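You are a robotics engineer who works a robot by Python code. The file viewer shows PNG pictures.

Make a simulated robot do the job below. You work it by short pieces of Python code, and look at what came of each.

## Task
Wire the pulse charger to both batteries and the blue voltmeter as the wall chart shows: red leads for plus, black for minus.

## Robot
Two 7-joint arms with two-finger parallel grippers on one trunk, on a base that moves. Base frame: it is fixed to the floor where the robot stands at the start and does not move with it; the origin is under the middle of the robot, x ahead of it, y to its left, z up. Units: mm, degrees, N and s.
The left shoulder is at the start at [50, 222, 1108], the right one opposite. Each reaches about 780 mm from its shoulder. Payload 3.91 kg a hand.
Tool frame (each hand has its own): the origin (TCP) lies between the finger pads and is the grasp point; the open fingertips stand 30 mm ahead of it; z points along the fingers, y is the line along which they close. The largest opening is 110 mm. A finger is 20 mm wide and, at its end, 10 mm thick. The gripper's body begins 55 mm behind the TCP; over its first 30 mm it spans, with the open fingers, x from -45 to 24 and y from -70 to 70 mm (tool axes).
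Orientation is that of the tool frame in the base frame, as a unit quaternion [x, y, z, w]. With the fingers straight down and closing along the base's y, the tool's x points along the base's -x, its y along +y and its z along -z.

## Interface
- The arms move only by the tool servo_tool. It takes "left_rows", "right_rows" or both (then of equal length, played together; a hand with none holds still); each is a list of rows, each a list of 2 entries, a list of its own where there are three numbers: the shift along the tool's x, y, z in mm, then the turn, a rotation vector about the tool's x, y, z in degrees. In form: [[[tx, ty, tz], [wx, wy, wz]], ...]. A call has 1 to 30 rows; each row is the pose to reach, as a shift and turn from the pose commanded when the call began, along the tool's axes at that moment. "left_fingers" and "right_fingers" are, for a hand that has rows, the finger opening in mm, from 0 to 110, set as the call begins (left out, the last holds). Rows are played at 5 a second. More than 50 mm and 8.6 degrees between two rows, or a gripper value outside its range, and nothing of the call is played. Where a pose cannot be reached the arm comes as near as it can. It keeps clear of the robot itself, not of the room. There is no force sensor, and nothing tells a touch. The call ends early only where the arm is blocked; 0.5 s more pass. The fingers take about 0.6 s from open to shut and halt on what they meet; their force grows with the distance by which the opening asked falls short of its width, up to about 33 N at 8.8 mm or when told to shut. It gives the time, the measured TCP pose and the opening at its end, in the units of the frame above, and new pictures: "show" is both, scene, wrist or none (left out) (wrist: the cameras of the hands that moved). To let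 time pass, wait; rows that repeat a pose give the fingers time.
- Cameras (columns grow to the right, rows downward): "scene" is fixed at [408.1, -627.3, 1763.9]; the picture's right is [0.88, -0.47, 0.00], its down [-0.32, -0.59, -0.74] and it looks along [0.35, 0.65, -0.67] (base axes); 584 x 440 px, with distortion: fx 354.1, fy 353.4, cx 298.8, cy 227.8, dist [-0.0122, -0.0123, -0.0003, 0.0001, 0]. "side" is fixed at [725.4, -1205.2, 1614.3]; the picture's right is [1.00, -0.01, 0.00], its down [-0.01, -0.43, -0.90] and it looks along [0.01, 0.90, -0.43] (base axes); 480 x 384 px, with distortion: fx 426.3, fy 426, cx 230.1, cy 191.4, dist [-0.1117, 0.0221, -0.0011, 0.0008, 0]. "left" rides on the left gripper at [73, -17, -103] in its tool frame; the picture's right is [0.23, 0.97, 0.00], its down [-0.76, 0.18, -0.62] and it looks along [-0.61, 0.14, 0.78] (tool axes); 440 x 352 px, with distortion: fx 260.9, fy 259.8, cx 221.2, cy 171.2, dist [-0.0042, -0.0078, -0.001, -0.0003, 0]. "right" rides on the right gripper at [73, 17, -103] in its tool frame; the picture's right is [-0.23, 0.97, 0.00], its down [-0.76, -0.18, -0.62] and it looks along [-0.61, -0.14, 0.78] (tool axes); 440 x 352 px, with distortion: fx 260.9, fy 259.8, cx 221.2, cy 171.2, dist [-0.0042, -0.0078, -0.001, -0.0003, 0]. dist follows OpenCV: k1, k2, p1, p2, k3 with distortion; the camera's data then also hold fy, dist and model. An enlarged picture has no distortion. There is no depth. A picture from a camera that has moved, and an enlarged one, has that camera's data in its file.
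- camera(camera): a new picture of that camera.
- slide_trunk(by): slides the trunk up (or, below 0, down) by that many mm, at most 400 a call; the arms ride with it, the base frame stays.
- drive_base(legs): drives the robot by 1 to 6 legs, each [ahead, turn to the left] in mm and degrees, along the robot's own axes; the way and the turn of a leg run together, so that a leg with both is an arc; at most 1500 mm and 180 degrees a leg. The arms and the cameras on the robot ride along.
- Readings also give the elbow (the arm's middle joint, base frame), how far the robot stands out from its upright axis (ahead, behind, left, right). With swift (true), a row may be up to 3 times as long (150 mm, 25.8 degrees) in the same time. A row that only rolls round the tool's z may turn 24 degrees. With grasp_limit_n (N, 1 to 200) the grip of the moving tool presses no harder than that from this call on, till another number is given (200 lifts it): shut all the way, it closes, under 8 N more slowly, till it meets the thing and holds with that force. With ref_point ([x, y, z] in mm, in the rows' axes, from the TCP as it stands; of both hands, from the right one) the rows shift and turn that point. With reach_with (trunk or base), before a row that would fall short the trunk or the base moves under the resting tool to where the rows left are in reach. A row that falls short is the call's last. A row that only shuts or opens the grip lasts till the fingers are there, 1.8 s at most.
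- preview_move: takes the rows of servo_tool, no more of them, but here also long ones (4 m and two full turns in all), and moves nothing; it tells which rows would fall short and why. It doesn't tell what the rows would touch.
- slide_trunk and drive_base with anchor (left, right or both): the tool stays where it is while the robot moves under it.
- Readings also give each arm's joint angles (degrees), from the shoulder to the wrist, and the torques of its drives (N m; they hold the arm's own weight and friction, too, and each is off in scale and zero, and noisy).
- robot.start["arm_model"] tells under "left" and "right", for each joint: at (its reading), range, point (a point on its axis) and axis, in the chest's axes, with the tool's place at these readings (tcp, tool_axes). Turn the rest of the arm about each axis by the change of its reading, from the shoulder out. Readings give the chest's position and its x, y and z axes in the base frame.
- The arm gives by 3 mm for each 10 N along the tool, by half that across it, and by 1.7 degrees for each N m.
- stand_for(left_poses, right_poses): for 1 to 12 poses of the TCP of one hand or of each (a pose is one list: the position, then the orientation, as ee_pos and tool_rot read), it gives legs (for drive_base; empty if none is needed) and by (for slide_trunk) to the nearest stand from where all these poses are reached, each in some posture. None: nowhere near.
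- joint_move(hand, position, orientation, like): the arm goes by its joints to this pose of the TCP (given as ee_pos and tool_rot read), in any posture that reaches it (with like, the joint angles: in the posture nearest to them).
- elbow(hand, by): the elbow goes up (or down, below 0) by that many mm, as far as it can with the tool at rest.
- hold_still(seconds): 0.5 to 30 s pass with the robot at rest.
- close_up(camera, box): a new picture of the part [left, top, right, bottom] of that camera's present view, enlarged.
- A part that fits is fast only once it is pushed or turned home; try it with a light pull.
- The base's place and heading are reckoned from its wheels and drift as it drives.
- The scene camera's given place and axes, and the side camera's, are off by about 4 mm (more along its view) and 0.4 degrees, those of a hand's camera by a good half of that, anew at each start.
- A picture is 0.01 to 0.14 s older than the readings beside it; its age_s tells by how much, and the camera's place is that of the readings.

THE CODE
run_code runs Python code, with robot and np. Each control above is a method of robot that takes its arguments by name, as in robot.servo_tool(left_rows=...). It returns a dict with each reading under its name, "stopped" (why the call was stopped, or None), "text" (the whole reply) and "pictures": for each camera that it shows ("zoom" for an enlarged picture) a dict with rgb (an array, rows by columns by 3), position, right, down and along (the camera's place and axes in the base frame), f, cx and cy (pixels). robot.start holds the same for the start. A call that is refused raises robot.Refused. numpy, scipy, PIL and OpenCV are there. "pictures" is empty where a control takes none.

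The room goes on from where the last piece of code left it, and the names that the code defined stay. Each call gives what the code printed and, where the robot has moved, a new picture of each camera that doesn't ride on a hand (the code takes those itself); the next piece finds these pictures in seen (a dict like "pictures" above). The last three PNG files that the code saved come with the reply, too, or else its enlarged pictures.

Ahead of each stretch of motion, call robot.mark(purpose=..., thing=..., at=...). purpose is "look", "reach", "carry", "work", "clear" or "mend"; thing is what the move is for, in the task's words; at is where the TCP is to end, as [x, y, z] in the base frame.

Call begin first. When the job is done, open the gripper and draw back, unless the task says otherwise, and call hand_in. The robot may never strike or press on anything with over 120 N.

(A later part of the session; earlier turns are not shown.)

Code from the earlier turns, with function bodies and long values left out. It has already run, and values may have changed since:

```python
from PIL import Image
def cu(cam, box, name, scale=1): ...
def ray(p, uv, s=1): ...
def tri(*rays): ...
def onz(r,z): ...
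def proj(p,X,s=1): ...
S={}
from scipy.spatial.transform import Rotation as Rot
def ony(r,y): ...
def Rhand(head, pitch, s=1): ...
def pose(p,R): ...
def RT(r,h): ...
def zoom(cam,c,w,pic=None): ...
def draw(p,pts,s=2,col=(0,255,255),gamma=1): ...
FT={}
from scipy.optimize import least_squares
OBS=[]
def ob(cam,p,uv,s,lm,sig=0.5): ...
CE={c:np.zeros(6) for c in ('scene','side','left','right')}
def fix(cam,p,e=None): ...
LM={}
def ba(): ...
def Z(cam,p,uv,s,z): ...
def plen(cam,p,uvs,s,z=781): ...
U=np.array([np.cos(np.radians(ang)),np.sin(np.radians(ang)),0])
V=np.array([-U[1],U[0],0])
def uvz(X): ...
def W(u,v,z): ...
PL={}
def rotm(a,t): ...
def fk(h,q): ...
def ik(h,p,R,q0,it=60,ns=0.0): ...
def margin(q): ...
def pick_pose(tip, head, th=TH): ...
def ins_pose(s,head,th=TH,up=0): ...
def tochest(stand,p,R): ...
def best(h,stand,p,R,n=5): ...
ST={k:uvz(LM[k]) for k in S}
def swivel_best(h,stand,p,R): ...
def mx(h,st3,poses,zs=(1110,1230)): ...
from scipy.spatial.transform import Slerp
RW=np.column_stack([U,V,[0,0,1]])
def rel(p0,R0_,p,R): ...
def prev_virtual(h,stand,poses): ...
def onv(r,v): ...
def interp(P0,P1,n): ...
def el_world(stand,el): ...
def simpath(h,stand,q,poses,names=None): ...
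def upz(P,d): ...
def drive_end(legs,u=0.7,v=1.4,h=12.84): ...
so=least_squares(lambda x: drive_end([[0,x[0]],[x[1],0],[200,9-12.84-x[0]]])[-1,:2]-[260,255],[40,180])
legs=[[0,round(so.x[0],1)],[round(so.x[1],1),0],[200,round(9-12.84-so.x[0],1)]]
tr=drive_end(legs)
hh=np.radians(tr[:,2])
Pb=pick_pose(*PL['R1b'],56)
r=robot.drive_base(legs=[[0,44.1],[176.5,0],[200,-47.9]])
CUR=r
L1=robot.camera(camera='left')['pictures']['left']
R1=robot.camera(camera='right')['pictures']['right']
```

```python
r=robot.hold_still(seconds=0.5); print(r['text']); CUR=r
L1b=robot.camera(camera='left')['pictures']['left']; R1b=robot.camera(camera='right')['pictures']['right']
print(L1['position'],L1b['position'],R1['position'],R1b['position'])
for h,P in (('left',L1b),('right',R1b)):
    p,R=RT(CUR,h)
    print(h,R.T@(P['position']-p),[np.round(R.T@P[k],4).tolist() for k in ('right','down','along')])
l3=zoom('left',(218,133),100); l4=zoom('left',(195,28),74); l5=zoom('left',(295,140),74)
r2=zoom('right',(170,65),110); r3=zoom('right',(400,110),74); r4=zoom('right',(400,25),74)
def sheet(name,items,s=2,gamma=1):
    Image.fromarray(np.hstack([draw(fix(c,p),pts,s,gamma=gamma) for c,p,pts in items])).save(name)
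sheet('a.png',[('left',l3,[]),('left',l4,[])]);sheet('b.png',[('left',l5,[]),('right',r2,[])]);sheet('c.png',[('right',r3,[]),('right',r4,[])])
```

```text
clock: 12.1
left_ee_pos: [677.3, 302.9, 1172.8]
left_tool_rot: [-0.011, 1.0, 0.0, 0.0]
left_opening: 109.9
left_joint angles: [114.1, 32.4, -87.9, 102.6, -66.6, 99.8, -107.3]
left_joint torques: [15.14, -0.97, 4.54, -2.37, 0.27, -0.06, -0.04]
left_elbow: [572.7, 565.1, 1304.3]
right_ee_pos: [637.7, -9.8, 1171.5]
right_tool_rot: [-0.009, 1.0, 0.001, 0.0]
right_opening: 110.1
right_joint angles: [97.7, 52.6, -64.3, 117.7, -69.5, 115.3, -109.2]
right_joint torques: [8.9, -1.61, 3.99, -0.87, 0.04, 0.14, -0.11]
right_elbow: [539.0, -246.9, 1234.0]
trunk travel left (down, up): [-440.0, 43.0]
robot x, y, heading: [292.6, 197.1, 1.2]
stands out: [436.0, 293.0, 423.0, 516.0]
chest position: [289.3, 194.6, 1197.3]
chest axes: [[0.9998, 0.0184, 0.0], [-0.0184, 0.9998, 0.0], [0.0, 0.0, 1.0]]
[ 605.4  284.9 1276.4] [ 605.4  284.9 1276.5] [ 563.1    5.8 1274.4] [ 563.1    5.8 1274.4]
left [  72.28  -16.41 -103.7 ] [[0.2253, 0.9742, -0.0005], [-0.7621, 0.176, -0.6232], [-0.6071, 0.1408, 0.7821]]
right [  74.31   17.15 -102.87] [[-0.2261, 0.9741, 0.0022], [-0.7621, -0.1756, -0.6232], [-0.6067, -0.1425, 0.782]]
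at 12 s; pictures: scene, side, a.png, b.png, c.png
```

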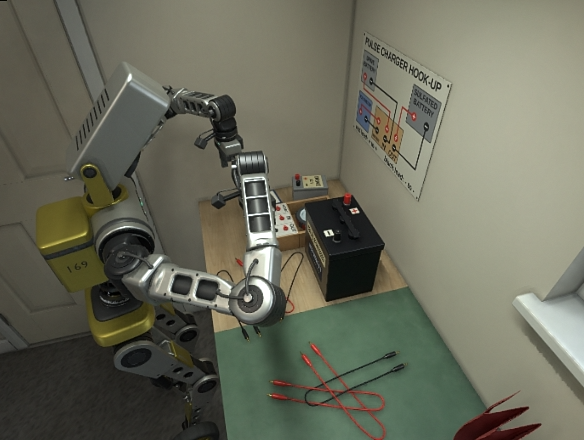

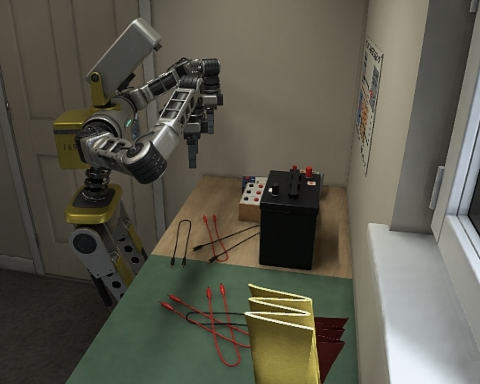

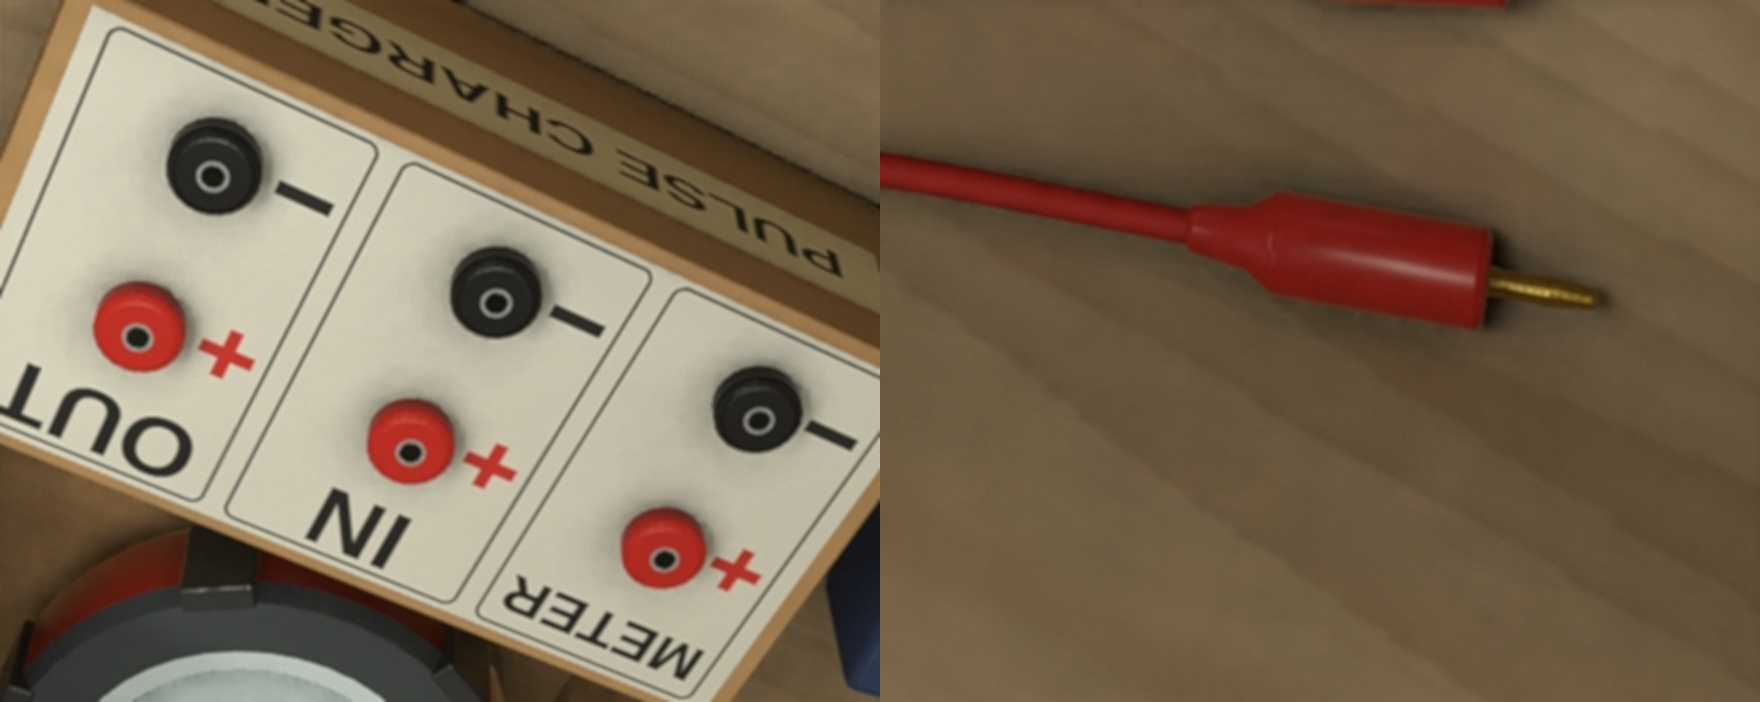

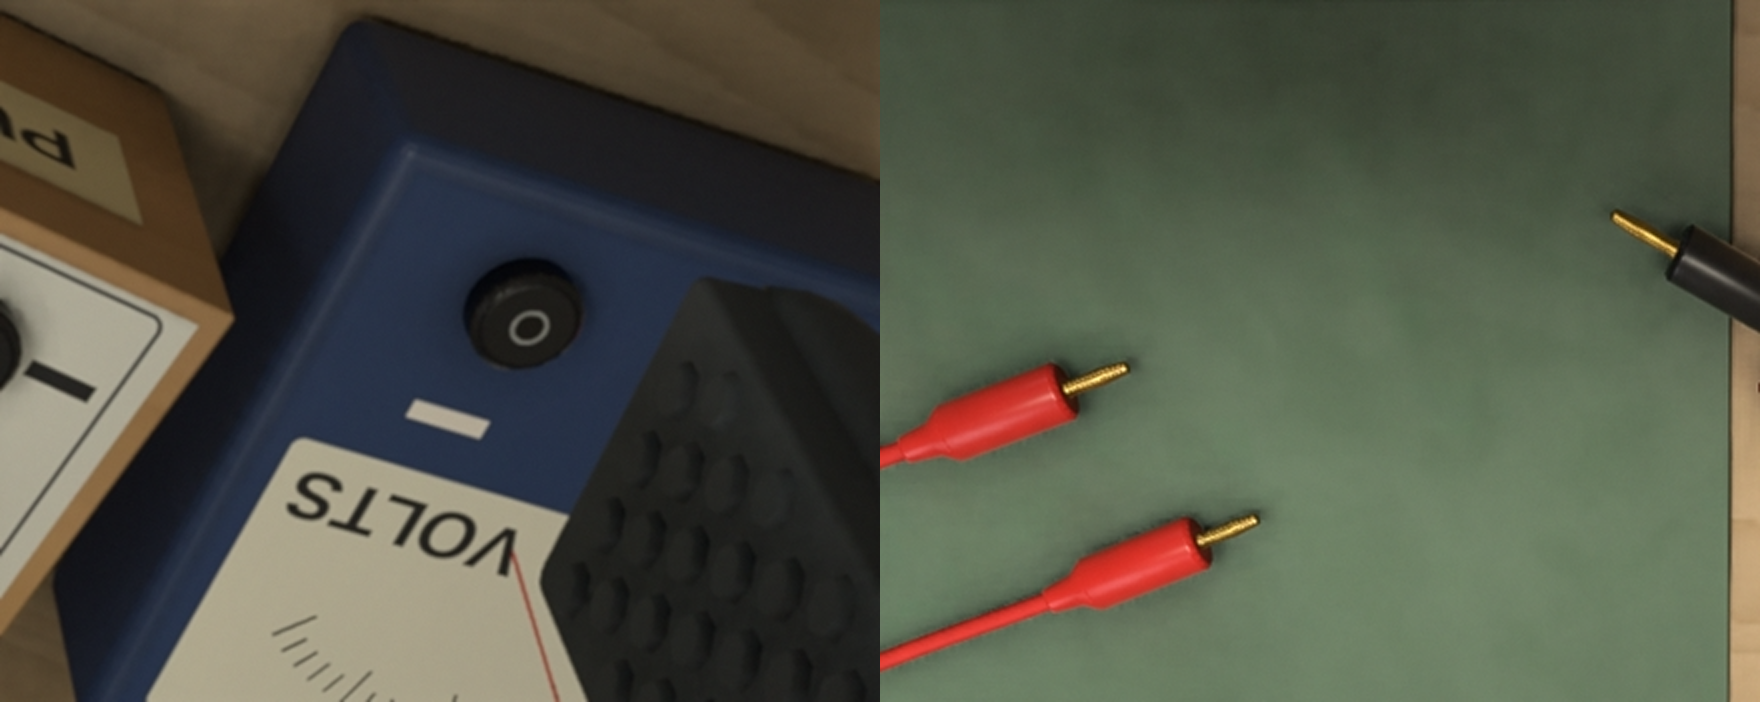

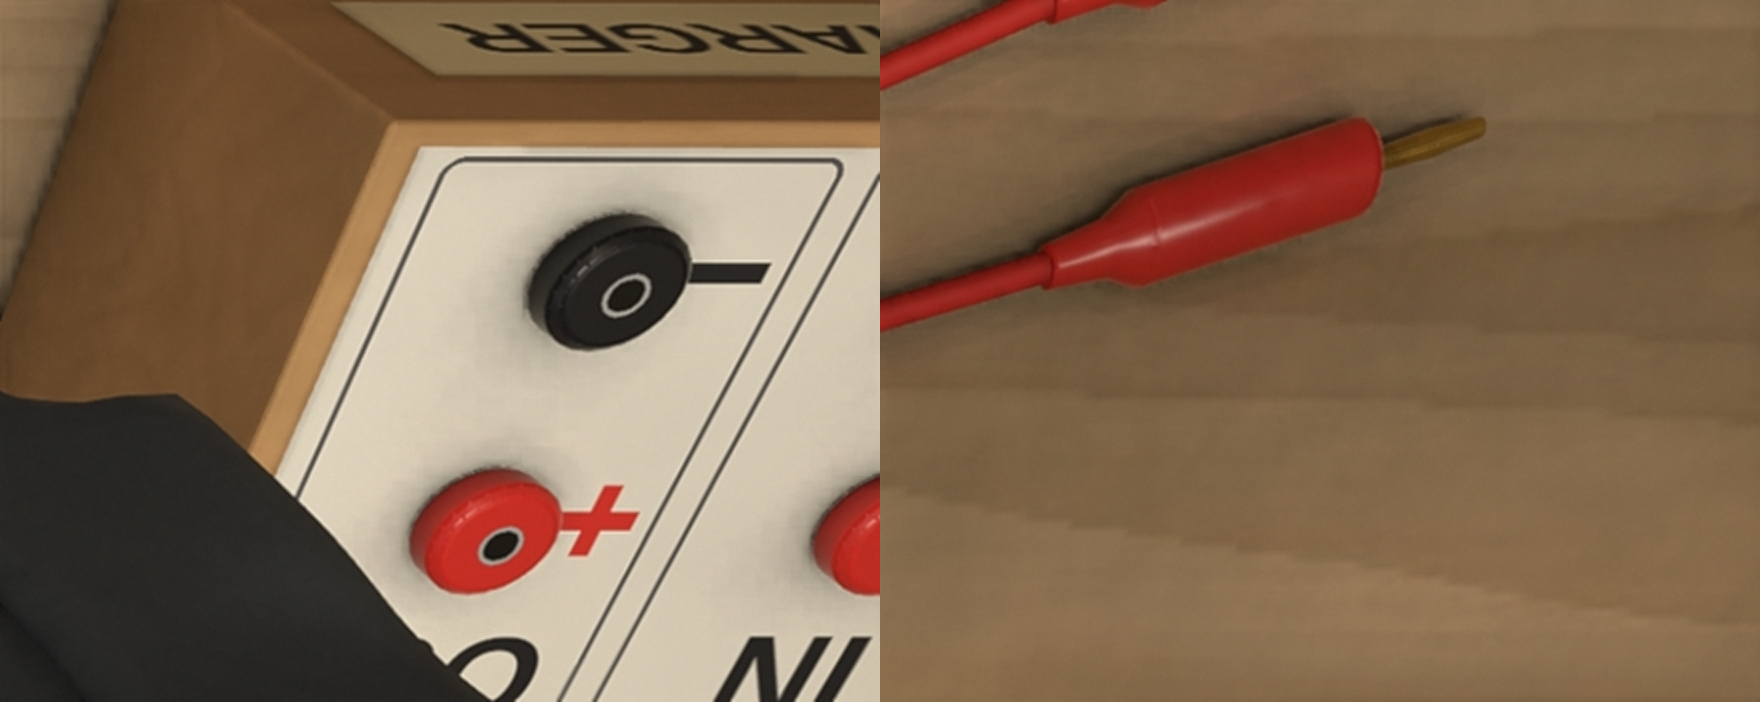

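```python
def orth(A):
    U_,_,Vt=np.linalg.svd(A);return U_@Vt
def axes(p): return orth(np.column_stack([p['right'],p['down'],p['along']]).astype(float))
MOUNT={}
for h,sg in (('left',-1),('right',1)):
    c=np.array([73,16.9*sg,-103.]); al=np.array([-0.607,-0.141*sg,0.782]); al/=np.linalg.norm(al)
    rt=np.array([-0.2262*sg,0.9741,0]); rt-=al*(rt@al); rt/=np.linalg.norm(rt)
    MOUNT[h]=(c,np.column_stack([rt,np.cross(al,rt),al]))
def nxy(p,uv,s):
    o,d=ray(p,uv,s); A=np.column_stack([p['right'],p['down'],p['along']]); x=np.linalg.solve(A,d); return x[:2]/x[2]
VIEWS={}; OB=[]; EPOCH=1
def vkey(cam,p): return (cam,)+tuple(np.round(p['position']/0.5).astype(int)) if cam in('left','right') else (cam,)
def addview(cam,p,ep):
    for k,v in VIEWS.items():
        if v[0]==cam and np.linalg.norm(v[1]-p['position'])<0.25 and np.abs(v[2]-axes(p)).max()<1e-3: return k
    k=len(VIEWS); VIEWS[k]=(cam,np.array(p['position'],float),axes(p),0 if cam in('scene','side') else ep); return k
def ob(cam,p,uv,s,lm,sig=0.3,ep=None):
    OB.append((addview(cam,p,EPOCH if ep is None else ep),nxy(p,uv,s),lm,sig))
FING=[]
for cam,p,uv,s,lm,sig in OBS:
    if isinstance(lm,str): ob(cam,p,uv,s,lm,sig*.8,0)
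    elif cam in('scene','side'): ob(cam,p,uv,s,('fixed',lm,0),1.2,0)
for h,dat in (('left',{-1:((445,115),(445,492)),1:((512,155),(349,464))}),('right',{-1:((371,150),(534,460)),1:((437,112),(433,492))})):
    for sy,(a,b) in dat.items():
        FING.append((h,nxy(FT[h,sy],a,2),np.array([9.7,56*sy,29.7]))); FING.append((h,nxy(FT[h,sy],b,2),np.array([-9.7,56*sy,29.7])))
for k,uv in {'O-':(212,177),'O+':(137,338),'I-':(496,303),'I+':(410,453),'M-':(758,421),'M+':(664,559)}.items(): ob('left',l3,uv,2,k)
ob('left',l4,(1598-880,299),2,'R1b',.5); ob('left',l5,(529,328),2,'V-')
ob('right',r2,(1128-880,368),2,'R2a',.5);ob('right',r2,(1258-880,520),2,'R2b',.5);ob('right',r2,(1613-880,215),2,'K2b',.5)
ob('right',r3,(626,296),2,'O-');ob('right',r3,(500,545),2,'O+');ob('right',r4,(1484-880,125),2,'R1b',.5)
DR={0:np.zeros(3)}; VE={}; FG=np.zeros(2); VSIG=[.5,.07]
CEN=np.array([700.,200,0])
def rv(w): return Rot.from_rotvec(np.radians(w)).as_matrix()
def drift(d,X=None,A=None):
    Rz=rv([0,0,d[2]]); return Rz@(X-CEN)+CEN+[d[0],d[1],0],(None if A is None else Rz@A)
def campose(cam,pos,A,ep,ce,dr,ve=None):
    pos=pos+A@ce[:3]; A=A@rv(ce[3:])
    if ve is not None: pos=pos+ve[:3]; A=rv(ve[3:])@A
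    if ep!=EPOCH: pos,A=drift(dr[ep],pos,A)
    return pos,A
def fix(cam,p,usev=True):
    A=axes(p); ve=None
    if usev and cam in('left','right'):
        for k,v in VIEWS.items():
            if v[0]==cam and np.linalg.norm(v[1]-p['position'])<0.25 and np.abs(v[2]-A).max()<1e-3: ve=VE.get(k)
    pos,A=campose(cam,np.array(p['position'],float),A,0 if cam in('scene','side') else EPOCH,CE[cam],DR,ve)
    q=dict(p);q['position']=pos;q['right'],q['down'],q['along']=A.T;return q
def ba(verbose=True):
    global FG
    names=sorted({o[2] for o in OB if isinstance(o[2],str)}); cams=list(CE); hv=[k for k,v in VIEWS.items() if v[0] in('left','right')]
    eps=sorted(DR); idx={n:i for i,n in enumerate(names)}
    x0=np.r_[np.ravel([CE[c] for c in cams]),np.ravel([DR[e] for e in eps]),FG,np.ravel([VE.get(k,np.zeros(6)) for k in hv]),np.ravel([LM[n] for n in names])]
    o1=24+3*len(eps);o2=o1+2;o3=o2+6*len(hv)
    vi=np.array([o[0] for o in OB]);xy=np.array([o[1] for o in OB]);sg=np.array([o[3] for o in OB])
    def un(x): return {c:x[6*i:6*i+6] for i,c in enumerate(cams)},{e:x[24+3*i:27+3*i] for i,e in enumerate(eps)},x[o1:o2],{k:x[o2+6*i:o2+6*i+6] for i,k in enumerate(hv)},x[o3:].reshape(-1,3)
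    P0=np.array([LM[n] for n in names])
    def f(x):
        E,D,fg,ve,P=un(x); r=[]
        C=[campose(*VIEWS[k],E[VIEWS[k][0]],D,ve.get(k)) for k in range(len(VIEWS))]
        pos=np.array([c[0] for c in C])[vi];A=np.array([c[1] for c in C])[vi]
        X=np.array([P[idx[o[2]]] if isinstance(o[2],str) else (o[2][1] if o[2][2]==EPOCH else drift(D[o[2][2]],o[2][1])[0]) for o in OB])
        Xc=np.einsum('nij,ni->nj',A,X-pos); r.append(((Xc[:,:2]-xy*Xc[:,2:])/sg[:,None]).ravel())
        for h,n,Xt in FING:
            c,Am=MOUNT[h]; c=c+Am@E[h][:3]; Am=Am@rv(E[h][3:]); Xc=Am.T@(Xt+[0,np.sign(Xt[1])*fg[0],fg[1]]-c); r.append((Xc[:2]-n*Xc[2])/.3)
        for c in cams: r.append(E[c]/((1 if c in('scene','side') else .55)*np.array([3,3,5,.3,.3,.3])))
        for e in eps: r.append(D[e]/[15,15,1.5])
        r.append(fg/[.8,.5])
        for k in hv: r.append(ve[k]/np.repeat(VSIG,3))
        r.append(((P-P0)/50).ravel())
        return np.concatenate(r)
    so=least_squares(f,x0,max_nfev=8)
    E,D,fg,ve,P=un(so.x); CE.update(E);DR.update(D);VE.update(ve);FG=fg;LM.update(dict(zip(names,P)))
    res=so.fun[:2*len(OB)].reshape(-1,2); 
    if verbose:
        print('rms',res.std().round(2),'bad',[(VIEWS[o[0]][0],o[2] if isinstance(o[2],str) else 'fx',np.round(r_*o[3],1).tolist()) for o,r_ in zip(OB,res) if np.abs(r_).max()>2.2])
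        print(CE,DR,FG)
    return so
so=ba()
for k in VE: print(VIEWS[k][0],VE[k])
for k,v in LM.items(): print(k,v,uvz(v))
```

```text
rms 0.35 bad []
{'scene': array([ 3.57, -2.12, -3.93,  0.16,  0.39,  0.12]), 'side': array([-0.24, -0.42,  2.5 , -0.16,  0.17, -0.02]), 'left': array([-0.18,  0.73, -0.91,  0.08, -0.02, -0.05]), 'right': array([-1.73, -1.51,  1.16, -0.05,  0.13,  0.18])} {0: array([0.46, 6.89, 0.4 ])} [-0.5   0.05]
left [-0.02  0.15 -0.03  0.02  0.01  0.02]
right [ 0.03  0.01  0.01  0.   -0.01 -0.  ]
left [-0.07 -0.22 -0.22 -0.04  0.02 -0.02]
right [ 0.07  0.2   0.13  0.04 -0.03  0.01]
D+ [1033.13  529.11  901.53] [889.71 745.47 901.53]
D- [1013.82  484.18  902.01] [880.86 697.38 902.01]
I+ [862.21 336.73 868.05] [765.82 519.92 868.05]
I- [823.3  345.43 867.69] [725.94 519.75 867.69]
K1a [554.3  -55.06 784.67] [552.67  69.5  784.67]
K1b [592.45 -54.21 783.72] [589.68  78.81 783.72]
K2a [606.21  38.08 786.09] [582.59 171.85 786.09]
K2b [668.57 -41.37 789.34] [661.05 108.24 789.34]
M+ [875.74 397.42 867.43] [765.52 582.1  867.43]
M- [836.7  405.96 867.33] [725.56 581.75 867.33]
O+ [848.99 276.17 867.91] [766.38 457.94 867.91]
O- [809.98 284.71 867.95] [726.45 457.6  867.95]
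R1a [642.89 293.17 785.96] [561.66 428.71 785.96]
R1b [683.04 299.02 786.05] [599.5  443.34 786.05]
R2a [ 677.29 -157.58  785.99] [695.37  -3.12 785.99]
R2b [ 716.48 -140.65  786.81] [729.82  22.09 786.81]
R3a [ 555.69 -194.44  785.54] [585.   -66.08 785.54]
R3b [ 535.46 -225.79  786.84] [ 572.25 -101.14  786.84]
S+ [1015.    134.86 1058.89] [ 959.65  357.05 1058.89]
S- [ 887.21   -0.26 1058.34] [ 865.08  196.92 1058.34]
V+ [827.67 548.4  837.14] [685.1  718.63 837.14]
V- [824.35 503.97 837.32] [691.73 674.57 837.32]
K3a [ 934.53 -305.17  786.  ] [978.98 -89.85 786.  ]
K3b [ 929.82 -346.06  786.  ] [ 983.47 -130.77  786.  ]
at 12 s; pictures: none, as the robot has not moved
```

```python
t1=zoom('right',(75,85),90); t2=zoom('right',(60,115),90)
sheet('a.png',[('right',t1,[]),('right',t2,[])])
def chest(r=None):
    r=r or CUR; A=np.array(r['chest axes'],float).T; return np.array(r['chest position'],float),A
def fkw(h,q,r=None):
    c,A=chest(r); p,R,ax,pt=fk(h,q); return c+A@p,A@R,c+pt@A.T
def ikw(h,P,q0,it=40,ns=.3,dz=0):
    c,A=chest(); c=c+[0,0,dz]; q,e,pt=ik(h,A.T@(P[0]-c),A.T@P[1],q0,it,ns); return q,e,c+pt@A.T
def dirv(head): return U*np.cos(np.radians(head))+V*np.sin(np.radians(head))
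def Rh(head,pitch,s): return RW@Rhand(head,pitch,s)
def headof(d): return np.degrees(np.arctan2(d@V,d@U))
def Zp(cam,p,uv,s,z): return onz(ray(fix(cam,p),uv,s),z)
tail=Zp('left',l4,(1188-880,226),2,786); tip=Zp('left',l4,(1600-880,299),2,786); print(tip,tail,np.linalg.norm(tip-tail),headof(tip-tail))
e1=Zp('left',l4,(1385-880,211),2,786);e2=Zp('left',l4,(1370-880,310),2,786); print('dia',np.linalg.norm(e1-e2))
fr=Zp('left',l4,(1490-880,279),2,786); bk=Zp('left',l4,(1275-880,243),2,786); print('pin',np.linalg.norm(fr-tip),'body',np.linalg.norm(fr-bk))
th=56; hd=headof(tip-tail); Rg=Rh(hd,th,1); Pg=(tip-dirv(hd)*30-Rg[:,2]*29,Rg)
Ppre=(Pg[0]-Rg[:,2]*40+[0,0,40],Rg)
q0=np.array(CUR['left_joint angles']); q1,e,pt=ikw('left',Ppre,[80,4,-117,83,84,-95,3]); print(q1,e,uvz(pt[3]))
for t in np.linspace(0,1,9):
    p_,R_,pt=fkw('left',q0+(q1-q0)*t); print(round(t,2),uvz(p_+R_[:,2]*30).round(),uvz(pt[5]).round(),uvz(pt[3]).round())
print(uvz(np.array(CUR['right_ee_pos'])))
```

```text
[682.64 299.62 786.  ] [688.13 241.56 786.  ] 58.31567789273145 108.24178508053947
dia 12.524022005319829
pin 15.72552673929418 body 30.385703916078437
[  85.25   -5.43 -115.7    73.88   89.18  -98.3    -5.29] 2.2299008385044167e-13 [ 529.39  507.24 1164.22]
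0.0 [ 594.  446. 1142.] [ 594.  446. 1362.] [ 432.  678. 1305.]
0.12 [ 587.  319. 1136.] [ 621.  427. 1325.] [ 453.  660. 1292.]
0.25 [ 612.  222. 1170.] [ 642.  408. 1285.] [ 473.  641. 1278.]
0.38 [ 685.  174. 1194.] [ 657.  387. 1243.] [ 490.  621. 1261.]
0.5 [ 776.  178. 1166.] [ 667.  366. 1200.] [ 504.  600. 1243.]
0.62 [ 835.  223. 1076.] [ 671.  344. 1158.] [ 515.  578. 1223.]
0.75 [822. 288. 961.] [ 670.  323. 1117.] [ 523.  555. 1204.]
0.88 [735. 351. 876.] [ 664.  300. 1077.] [ 528.  532. 1184.]
1.0 [615. 395. 858.] [ 654.  278. 1041.] [ 529.  507. 1164.]
[ 623.93  132.16 1171.5 ]
at 12 s; pictures: a.png
```

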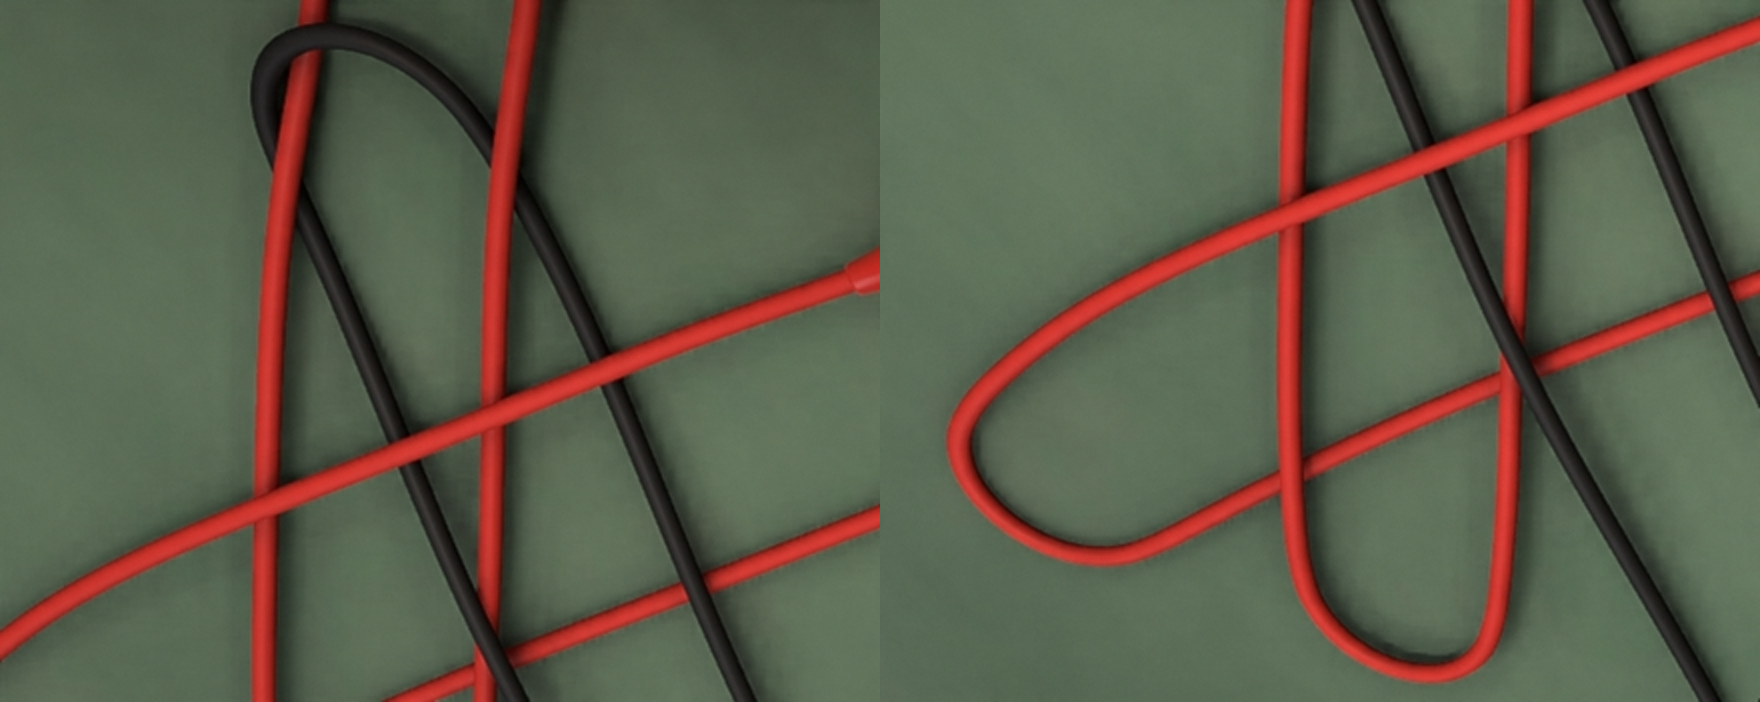

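```python
BOX={'bat':([822,135,0],[1015,405,1045]),'S-':([850,180,0],[880,212,1062]),'chg':([700,420,0],[980,620,870]),'volt':([665,640,0],[800,745,838]),'drv':([860,665,0],[1030,770,903]),'table':([452,-900,0],[1200,830,779]),'wall':([-900,828,0],[1300,2000,3000]),'back':([1120,-900,0],[2000,900,3000])}
def handpts(h,p,R,op):
    sg=-1 if h=='left' else 1
    o=op/2
    pts=[[x,s*y,z] for x in(-10,10) for s in(-1,1) for y,z in((o,30),(o+10,30),(o+17,5),(o+17,-45))]
    pts+=[[x,y,z] for x in(-26,26) for y in(-70,0,70) for z in(-55,-100)]+[[-46,y,z] for y in(-25,25) for z in(-70,-110)]
    pts+=[[85+a,20*sg+b,-118+c] for a,b,c in((22,0,0),(-22,0,0),(0,20,0),(0,-20,0),(0,0,22),(0,0,-22))]
    return p+np.array(pts)@R.T
def boxd(P,lo,hi):
    d=np.maximum(np.maximum(np.array(lo)-P,P-np.array(hi)),0); dd=np.linalg.norm(d,axis=1)
    ins=np.minimum(P-lo,hi-P).min(1); return np.where(dd>0,dd,-ins)
def clear(h,p,R,op,pt=None):
    P=handpts(h,p,R,op)@RW; rad=np.zeros(len(P))
    ex=[(p-R[:,2]*190,50),(p-R[:,2]*130,45)]
    if pt is not None: ex+=[(pt[3],60),((pt[3]+pt[5])/2,50)]
    P=np.vstack([P]+[e[0]@RW for e in ex]); rad=np.r_[rad,[e[1] for e in ex]]
    return {k:float((boxd(P,*b)-rad).min()) for k,b in BOX.items()}
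def worst(c,n=2): return [(k,int(v)) for k,v in sorted(c.items(),key=lambda x:x[1])[:n]]
def jsim(h,qa,qb,op=110):
    a=fkw(h,qa)[0];b=fkw(h,qb)[0]
    for t in np.linspace(0,1,7):
        p_,R_,pt=fkw(h,qa+(qb-qa)*t); dev=np.linalg.norm(np.cross(p_-a,(b-a)/np.linalg.norm(b-a)))
        print(' ',round(t,2),uvz(p_).round(),uvz(pt[5]).round(),uvz(pt[3]).round(),int(dev),worst(clear(h,p_,R_,op,pt)))
qr0=np.array(CUR['right_joint angles'])
Rw=Rh(150,58,1); Pw=(W(640,-95,960),Rw)
qr1,e,pt=ikw('right',Pw,[70,50,-92,64,108,-96,34]); print(qr1,e)
jsim('right',qr0,qr1)
qrm=(qr0+qr1)/2; qrm[4]=40;qrm[5]=0;qrm[6]=-30
print('via');jsim('right',qr0,qrm);jsim('right',qrm,qr1)
qlm=(q0+q1)/2; qlm[4]=45;qlm[5]=-8;qlm[6]=-45
print('left via');jsim('left',q0,qlm);jsim('left',qlm,q1)
```

```text
[ 74.22  84.48 -87.03  90.78 112.64 -98.23  49.37] 1.7584666710776471e-13
  0.0 [ 624.  132. 1171.] [ 624.  132. 1361.] [ 581. -122. 1232.] 0 [('bat', 207), ('S-', 239)]
  0.17 [ 583.  221. 1206.] [ 667.  103. 1328.] [ 567. -143. 1216.] 50 [('bat', 246), ('S-', 254)]
  0.33 [ 661.  251. 1297.] [ 703.   66. 1290.] [ 549. -163. 1203.] 47 [('S-', 219), ('bat', 222)]
  0.5 [ 826.  177. 1291.] [ 728.   21. 1247.] [ 529. -181. 1193.] 215 [('S-', 154), ('bat', 159)]
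  0.67 [ 907.   41. 1143.] [ 741.  -30. 1203.] [ 506. -198. 1187.] 281 [('bat', 64), ('S-', 92)]
  0.83 [812. -62. 985.] [ 741.  -86. 1160.] [ 482. -212. 1184.] 173 [('bat', 124), ('table', 170)]
  1.0 [640. -95. 960.] [ 727. -145. 1121.] [ 457. -224. 1185.] 0 [('table', 150), ('bat', 218)]
via
  0.0 [ 624.  132. 1171.] [ 624.  132. 1361.] [ 581. -122. 1232.] 0 [('bat', 207), ('S-', 239)]
  0.17 [ 586.  185. 1178.] [ 646.  119. 1346.] [ 575. -133. 1224.] 60 [('bat', 242), ('S-', 255)]
  0.33 [ 571.  228. 1223.] [ 667.  103. 1328.] [ 567. -143. 1216.] 120 [('bat', 258), ('S-', 266)]
  0.5 [ 600.  252. 1283.] [ 686.   85. 1310.] [ 558. -153. 1209.] 160 [('bat', 251), ('S-', 259)]
  0.67 [ 671.  249. 1328.] [ 703.   66. 1290.] [ 549. -163. 1203.] 157 [('S-', 225), ('bat', 229)]
  0.83 [ 766.  217. 1331.] [ 716.   44. 1268.] [ 539. -172. 1198.] 100 [('S-', 193), ('bat', 194)]
  1.0 [ 849.  163. 1282.] [ 728.   21. 1247.] [ 529. -181. 1193.] 0 [('S-', 147), ('bat', 154)]
  0.0 [ 849.  163. 1282.] [ 728.   21. 1247.] [ 529. -181. 1193.] 0 [('S-', 147), ('bat', 154)]
  0.17 [ 891.  103. 1205.] [ 736.   -4. 1225.] [ 518. -190. 1190.] 81 [('S-', 91), ('bat', 95)]
  0.33 [ 895.   43. 1118.] [ 741.  -30. 1203.] [ 506. -198. 1187.] 132 [('bat', 48), ('S-', 78)]
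  0.5 [ 859.  -11. 1038.] [ 742.  -57. 1181.] [ 494. -205. 1185.] 145 [('bat', 76), ('S-', 121)]
  0.67 [795. -51. 981.] [ 741.  -86. 1160.] [ 482. -212. 1184.] 120 [('bat', 116), ('table', 161)]
  0.83 [717. -78. 954.] [ 736. -115. 1140.] [ 470. -218. 1184.] 67 [('table', 133), ('bat', 165)]
  1.0 [640. -95. 960.] [ 727. -145. 1121.] [ 457. -224. 1185.] 0 [('table', 150), ('bat', 218)]
left via
  0.0 [ 594.  446. 1172.] [ 594.  446. 1362.] [ 432.  678. 1305.] 0 [('wall', 90), ('bat', 224)]
  0.17 [ 579.  357. 1167.] [ 612.  433. 1338.] [ 446.  666. 1297.] 68 [('wall', 101), ('bat', 237)]
  0.33 [ 579.  282. 1192.] [ 628.  421. 1312.] [ 460.  654. 1288.] 118 [('wall', 113), ('bat', 242)]
  0.5 [ 609.  230. 1225.] [ 642.  408. 1285.] [ 473.  641. 1278.] 140 [('wall', 126), ('bat', 222)]
  0.67 [ 666.  205. 1240.] [ 653.  394. 1257.] [ 484.  628. 1267.] 126 [('wall', 139), ('bat', 183)]
  0.83 [ 732.  204. 1218.] [ 661.  380. 1229.] [ 495.  615. 1255.] 77 [('bat', 123), ('S-', 124)]
  1.0 [ 780.  220. 1156.] [ 667.  366. 1200.] [ 504.  600. 1243.] 0 [('bat', 46), ('S-', 51)]
  0.0 [ 780.  220. 1156.] [ 667.  366. 1200.] [ 504.  600. 1243.] 0 [('bat', 46), ('S-', 51)]
  0.17 [ 797.  240. 1085.] [ 670.  352. 1172.] [ 512.  586. 1230.] 50 [('bat', 16), ('S-', 57)]
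  0.33 [ 792.  267. 1015.] [ 671.  337. 1144.] [ 518.  571. 1217.] 81 [('bat', -11), ('S-', 18)]
  0.5 [766. 297. 955.] [ 670.  323. 1117.] [ 523.  555. 1204.] 90 [('bat', -15), ('S-', 64)]
  0.67 [724. 328. 910.] [ 667.  308. 1090.] [ 527.  540. 1190.] 76 [('bat', 27), ('chg', 81)]
  0.83 [673. 356. 886.] [ 661.  293. 1065.] [ 529.  523. 1177.] 44 [('chg', 33), ('table', 67)]
  1.0 [620. 379. 883.] [ 654.  278. 1041.] [ 529.  507. 1164.] 0 [('chg', 22), ('table', 73)]
at 12 s; pictures: none, as the robot has not moved
```

```python
def jcost(h,qa,qb,other,op=110):
    a=fkw(h,qa)[0];b=fkw(h,qb)[0];last=a;L=0;cm=999;dm=0;om=999;bm=999
    for t in np.linspace(0,1,9):
        p_,R_,pt=fkw(h,qa+(qb-qa)*t); dm=max(dm,np.linalg.norm(np.cross(p_-a,(b-a)/np.linalg.norm(b-a))))
        L+=np.linalg.norm(p_-last);last=p_; c=clear(h,p_,R_,op,pt); c.pop('chg');c.pop('table');cm=min(cm,min(c.values()))
        hp=handpts(h,p_,R_,op); om=min(om,np.linalg.norm(hp[:,None]-other[None],axis=2).min()); bm=min(bm,(hp@U).min())
    return L,cm,dm,om,bm
def armcloud(h,q):
    p_,R_,pt=fkw(h,q); return np.vstack([handpts(h,p_,R_,110),pt[3],pt[5],(pt[3]+pt[5])/2])
def search(h,qa,qb,other):
    out=[]
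    for f in (.35,.5,.65,.8):
        for q5 in (60,80,100,120):
            for q6 in (-25,-45,-70):
                qm=qa+(qb-qa)*f; qm[4]=q5;qm[5]=q6;qm[6]=qa[6]+(qb[6]-qa[6])*.75
                a=jcost(h,qa,qm,other);b=jcost(h,qm,qb,other)
                out.append((a[0]+b[0],min(a[1],b[1]),max(a[2],b[2]),min(a[3],b[3]),min(a[4],b[4]),qm))
    out=[o for o in out if o[1]>65 and o[2]<185 and o[3]>110]; out.sort(key=lambda o:o[0])
    for o in out[:4]: print(np.round(o[:5]),o[5].round())
    return out
Pw=(W(630,-90,980),Rh(150,60,1)); qr1,e,pt=ikw('right',Pw,[70,50,-92,64,108,-96,34]); print(qr1)
oR=search('right',qr0,qr1,armcloud('left',q0))
oL=search('left',q0,q1,armcloud('right',qr1))
```

```text
[ 74.9   87.6  -84.17  96.57 112.16 -99.2   52.99]
at 12 s; pictures: none, as the robot has not moved
```

```python
def search(h,qa,qb,other):
    out=[]
    for f in (.2,.4,.6,.8):
        for q5 in (20,45,70,95,120):
            for q6 in (20,-20,-50):
              for g in (.3,.75):
                qm=qa+(qb-qa)*f; qm[4]=q5;qm[5]=q6;qm[6]=qa[6]+(qb[6]-qa[6])*g
                a=jcost(h,qa,qm,other);b=jcost(h,qm,qb,other)
                out.append((a[0]+b[0],min(a[1],b[1]),max(a[2],b[2]),min(a[3],b[3]),min(a[4],b[4]),qm))
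    out.sort(key=lambda o:o[0]+4*max(0,65-o[1])+4*max(0,o[2]-185)+4*max(0,110-o[3]))
    for o in out[:6]: print(np.round(o[:5]),o[5].round())
    return out
oR=search('right',qr0,qr1,armcloud('left',q0)); print()
oL=search('left',q0,q1,armcloud('right',qr1))
```

```text
[909. 103. 157. 117. 515.] [ 79.  81. -80. 101.  20.  20.  12.]
[909. 114. 157. 107. 515.] [ 79.  81. -80. 101.  20.  20. -61.]
[958. 100. 140. 108. 511.] [ 79.  81. -80. 101.  45.  20.  12.]
[958.  99. 140. 103. 515.] [ 79.  81. -80. 101.  45.  20. -61.]
[994. 114. 156. 101. 515.] [ 79.  81. -80. 101.  20. -20.  12.]
[980.  85. 177.  98. 515.] [ 84.  74. -76. 105.  20.  20.  12.]

[951.  78. 204. 299. 489.] [108.  25. -93.  97. 120. -50. -31.]
[951.  84. 204. 293. 495.] [108.  25. -93.  97. 120. -50. -77.]
[885.  36. 194. 187. 495.] [  91.    2. -110.   80.   95.  -20.  -77.]
[998.  52. 173. 272. 475.] [108.  25. -93.  97. 120. -20. -77.]
[998.  50. 173. 248. 471.] [108.  25. -93.  97. 120. -20. -31.]
[847.  10. 177. 176. 495.] [  91.    2. -110.   80.   70.  -20.  -77.]
at 12 s; pictures: none, as the robot has not moved
```

```python
CMD={}
def fl(x): return [float(v) for v in x]
def show(r,h):
    p,R=RT(r,h); s=f"{h} t={r['clock']} stop={r['stopped']} uvz={uvz(p).round(1)} open={r[h+'_opening']} q={np.round(r[h+'_joint angles']).astype(int).tolist()} el={uvz(np.array(r[h+'_elbow'])).round()} chestz={r['chest position'][2]}"
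    if h in CMD: s+=f" err={uvz(p-CMD[h][0]).round(1)} rerr={uvz(Rot.from_matrix(R@CMD[h][1].T).as_rotvec(degrees=True)).round(2)}"
    print(s)
    ex=[l for l in r['text'].split('\n') if not l.startswith(('clock','left_','right_','trunk t','robot x','stands','chest'))]
    if ex: print(ex)
def jm(h,P,like):
    global CUR
    r=robot.joint_move(hand=h,position=fl(P[0]),orientation=fl(Rot.from_matrix(P[1]).as_quat()),like=fl(like)); CUR=r; CMD[h]=(P[0].copy(),orth(P[1])); show(r,h); return r
robot.mark(purpose='reach',thing='red lead',at=fl(Pw[0]))
qv=np.array([79,81,-80,101,22,20,-20.]); p_,R_,_=fkw('right',qv)
jm('right',(p_,orth(R_)),qv)
print(jcost('right',np.array(CUR['right_joint angles']),qr1,armcloud('left',q0)))
jm('right',Pw,qr1)
```

```text
right t=14.8 stop=None uvz=[ 840.    77.  1208.9] open=110.1 q=[71, 81, -72, 101, 19, 20, -17] el=[ 471. -216. 1181.] chestz=1198.9 err=[-0.2  1.2 -0.6] rerr=[ 0.26  0.21 -0.13]
(np.float64(514.8058742149228), 103.21622322638237, np.float64(156.05740666758038), np.float64(352.8161745830135), np.float64(577.420646342179))
right t=18.2 stop=None uvz=[629.8 -90.4 980.6] open=110.1 q=[60, 88, -69, 97, 112, -99, 53] el=[ 442. -233. 1191.] chestz=1199.5 err=[-0.2 -0.4  0.6] rerr=[ 0.17 -0.12  0.02]
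at 18 s; pictures: scene, side
```

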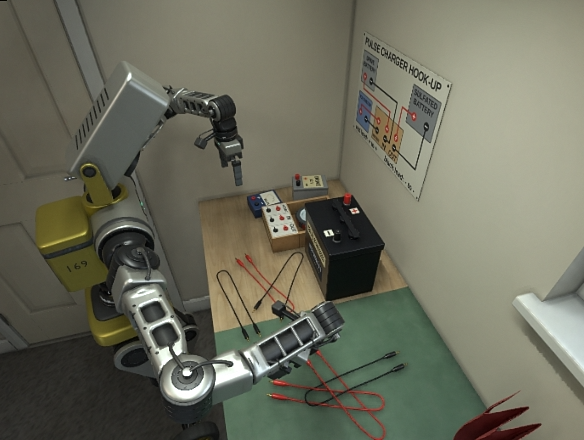

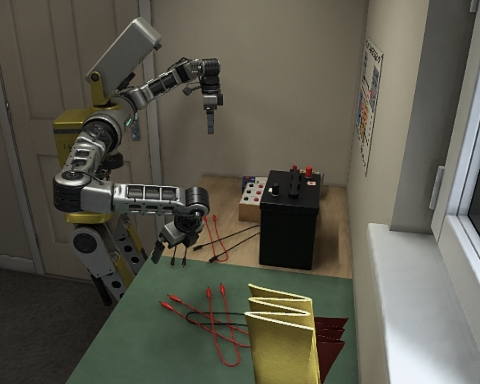

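```python
from scipy.interpolate import PchipInterpolator
def path(P0,wps,step=38,astep=7.5,ease=True,nmin=2,blend=0.35):
    # rounded polyline through poses -> list of poses
    Ps=[P0]+list(wps); dense=[]
    for a,b in zip(Ps[:-1],Ps[1:]):
        c=max(np.linalg.norm(b[0]-a[0])/step,np.linalg.norm(Rot.from_matrix(b[1]@a[1].T).as_rotvec(degrees=True))/astep,0.05)
        dense+=interp(a,b,max(2,int(c*10)))
    pp=np.array([P0[0]]+[d[0] for d in dense]); qq=Rot.from_matrix([P0[1]]+[d[1] for d in dense]).as_quat()
    for i in range(1,len(qq)):
        if qq[i]@qq[i-1]<0: qq[i]*=-1
    if len(wps)>1 and blend:
        n=len(pp);k=int(blend*30); p2=pp.copy();q2=qq.copy()
        for i in range(n):
            w=min(k,i,n-1-i); p2[i]=pp[i-w:i+w+1].mean(0); q2[i]=qq[i-w:i+w+1].mean(0)
        pp,qq=p2,q2
    RR=Rot.from_quat(qq)
    c=np.r_[0,np.cumsum(np.maximum(np.linalg.norm(np.diff(pp,axis=0),axis=1)/step,np.degrees((RR[1:]*RR[:-1].inv()).magnitude())/astep)+1e-9)]
    T=c[-1]; n=max(nmin,int(np.ceil(T+(1.5 if ease else 0))))
    w=np.ones(n)
    if ease and n>=3: w[0]=.55;w[-1]=.3;w[-2]=.7
    s=np.cumsum(w)/w.sum()*T; s[-1]=T
    sl=Slerp(c,RR)
    return [(np.array([np.interp(x,c,pp[:,j]) for j in range(3)]),sl(min(x,T)).as_matrix()) for x in s]
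def check(h,poses,op,sim=True):
    q=np.array(CUR[h+'_joint angles'],float); w={}; m=999;em=0
    for P in poses:
        pt=None
        if sim: q,e,pt=ikw(h,P,q,10,.15); m=min(m,margin(q));em=max(em,e)
        for k,v in clear(h,P[0],P[1],op,pt).items(): w[k]=min(w.get(k,999),v)
    rows=[rel(*CMD[h],*P) for P in poses]
    if len(rows)>30: rows=rows[1::2]+[rows[-1]]
    t=robot.preview_move(**{h+'_rows':rows})['text']
    print('n',len(poses),'clear',worst(w,4),'margin',int(m),'e',round(em,1),'q',q.round().tolist(),'|',t)
    return 'short' not in t
def play(h,poses,fingers=None,**kw):
    global CUR
    while poses:
        now,poses=poses[:30],poses[30:]
        a={h+'_rows':[rel(*CMD[h],*P) for P in now]}
        if fingers is not None: a[h+'_fingers']=fingers
        r=robot.servo_tool(**a,**kw); CUR=r; CMD[h]=(now[-1][0].copy(),now[-1][1].copy()); show(r,h)
        if r['stopped'] or 'short' in r['text']: print('!!! STOP'); return False
    return True
robot.mark(purpose='reach',thing='red lead',at=fl(Pg[0]))
qv=np.array([106,23,-95,96,110,-42,-45.]); print(jcost('left',np.array(CUR['left_joint angles']),qv,armcloud('right',CUR['right_joint angles'])))
p_,R_,_=fkw('left',qv); jm('left',(p_,orth(R_)),qv)
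Ppre=(Pg[0]-Rg[:,2]*25+[0,0,30],Rg)
ps=path(CMD['left'],[(Ppre[0]+[-10,0,110],Rg),Ppre]); check('left',ps,34)
```

```text
(np.float64(617.272038662789), 90.24103614320268, np.float64(205.80088901864818), np.float64(294.28452471198403), np.float64(491.44877634781034))
left t=22.7 stop=None uvz=[ 704.5  279.8 1153. ] open=109.9 q=[104, 23, -92, 96, 107, -45, -44] el=[ 473.  641. 1261.] chestz=1197.6 err=[ 0.2 -0.6  0.4] rerr=[-0.08  0.03  0.04]
n 16 clear [('table', 51), ('chg', 54), ('bat', 113), ('wall', 126)] margin 17 e 0.0 q [84.0, -6.0, -120.0, 73.0, 90.0, -94.0, -5.0] | every row is in reach
at 23 s; pictures: scene, side
```

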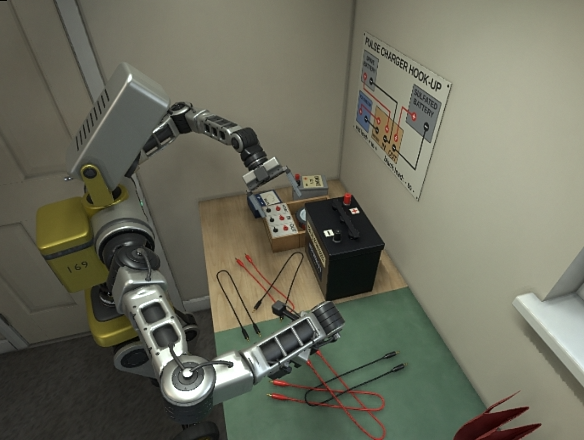

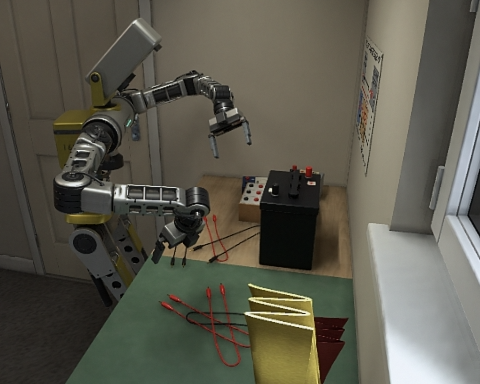

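```python
Lv=robot.camera(camera='left')['pictures']['left']
print({k:proj(fix('left',Lv),LM[k]).round() for k in ('S-','S+')})
vS=None
c=proj(fix('left',Lv),LM['S-'])
if 0<c[0]<440 and 0<c[1]<250: vS=zoom('left',c,74)
play('left',ps,34)
La=robot.camera(camera='left')['pictures']['left']
c=proj(fix('left',La),tip-dirv(hd)*25); a1=zoom('left',c,110)
sheet('a.png',[('left',La,[LM['R1b'],LM['R1a']]),('left',a1,[tip,tail])])
```

```text
{'S-': array([333.,  38.]), 'S+': array([ 561., -106.])}
left t=26.4 stop=None uvz=[618.1 386.3 861. ] open=34.2 q=[88, -8, -125, 72, 96, -90, -6] el=[ 534.  494. 1177.] chestz=1198.4 err=[ 0.3 -0.3  0.2] rerr=[0.14 0.15 0.06]
["left joints allow a turn about the tool's z of: [160.0, -180.0]"]
Traceback (most recent call last):
  File "code26", line 10, in <module>
    sheet('a.png',[('left',La,[LM['R1b'],LM['R1a']]),('left',a1,[tip,tail])])
    ~~~~~^^^^^^^^^^^^^^^^^^^^^^^^^^^^^^^^^^^^^^^^^^^^^^^^^^^^^^^^^^^^^^^^^^^^
  File "code18", line 11, in sheet
    Image.fromarray(np.hstack([draw(fix(c,p),pts,s,gamma=gamma) for c,p,pts in items])).save(name)
                    ~~~~~~~~~^^^^^^^^^^^^^^^^^^^^^^^^^^^^^^^^^^^^^^^^^^^^^^^^^^^^^^^^^
ValueError: all the input array dimensions except for the concatenation axis must match exactly, but along dimension 0, the array at index 0 has size 704 and the array at index 1 has size 702
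at 26 s; pictures: scene, side, 068_zoom.png, 071_zoom.png
```

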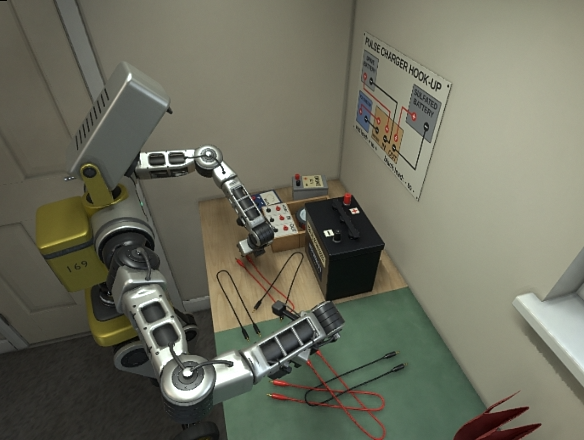

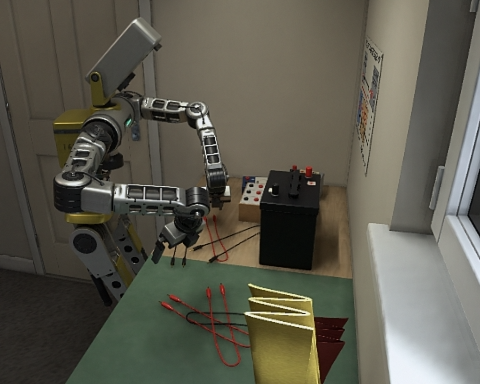

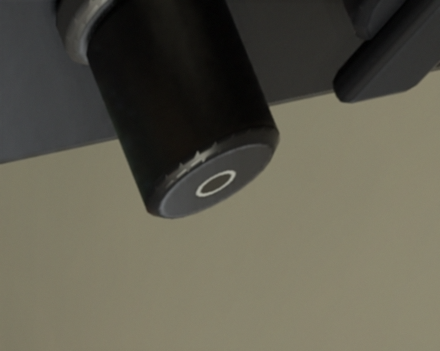

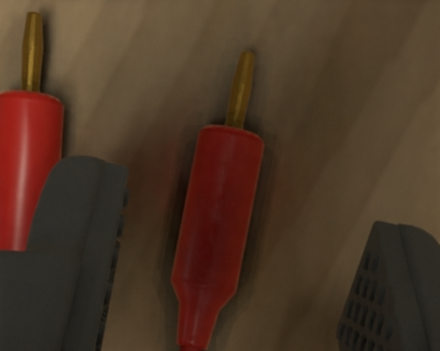

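```python
def sheet(name,items,s=2,gamma=1):
    ims=[draw(fix(c,p),pts,s,gamma=gamma) for c,p,pts in items]; H=max(i.shape[0] for i in ims)
    Image.fromarray(np.hstack([np.pad(i,((0,H-i.shape[0]),(0,0),(0,0))) for i in ims])).save(name)
def tcp_from_cam(h,pic):
    q=fix(h,pic); A=np.column_stack([q['right'],q['down'],q['along']]); c,Am=MOUNT[h]; c=c+Am@CE[h][:3]; Am=Am@rv(CE[h][3:])
    R=A@Am.T; return q['position']-R@c,R
pc,Rc=tcp_from_cam('left',La); print('cam-based tcp - cmd',uvz(pc-CMD['left'][0]),Rot.from_matrix(Rc@CMD['left'][1].T).as_rotvec(degrees=True))
fp=[pc+Rc@[9.7,s*(17.1+.5),29.7] for s in(-1,1)]
sheet('a.png',[('left',a1,[tip,tail,LM['R1a']]+fp),('left',La,[LM['R1b'],LM['R1a']])],gamma=.7)
sheet('b.png',[('left',vS,[LM['S-']])],gamma=.7)
```

```text
cam-based tcp - cmd [0.91 0.13 0.59] [0.04 0.08 0.15]
at 26 s; pictures: a.png, b.png
```

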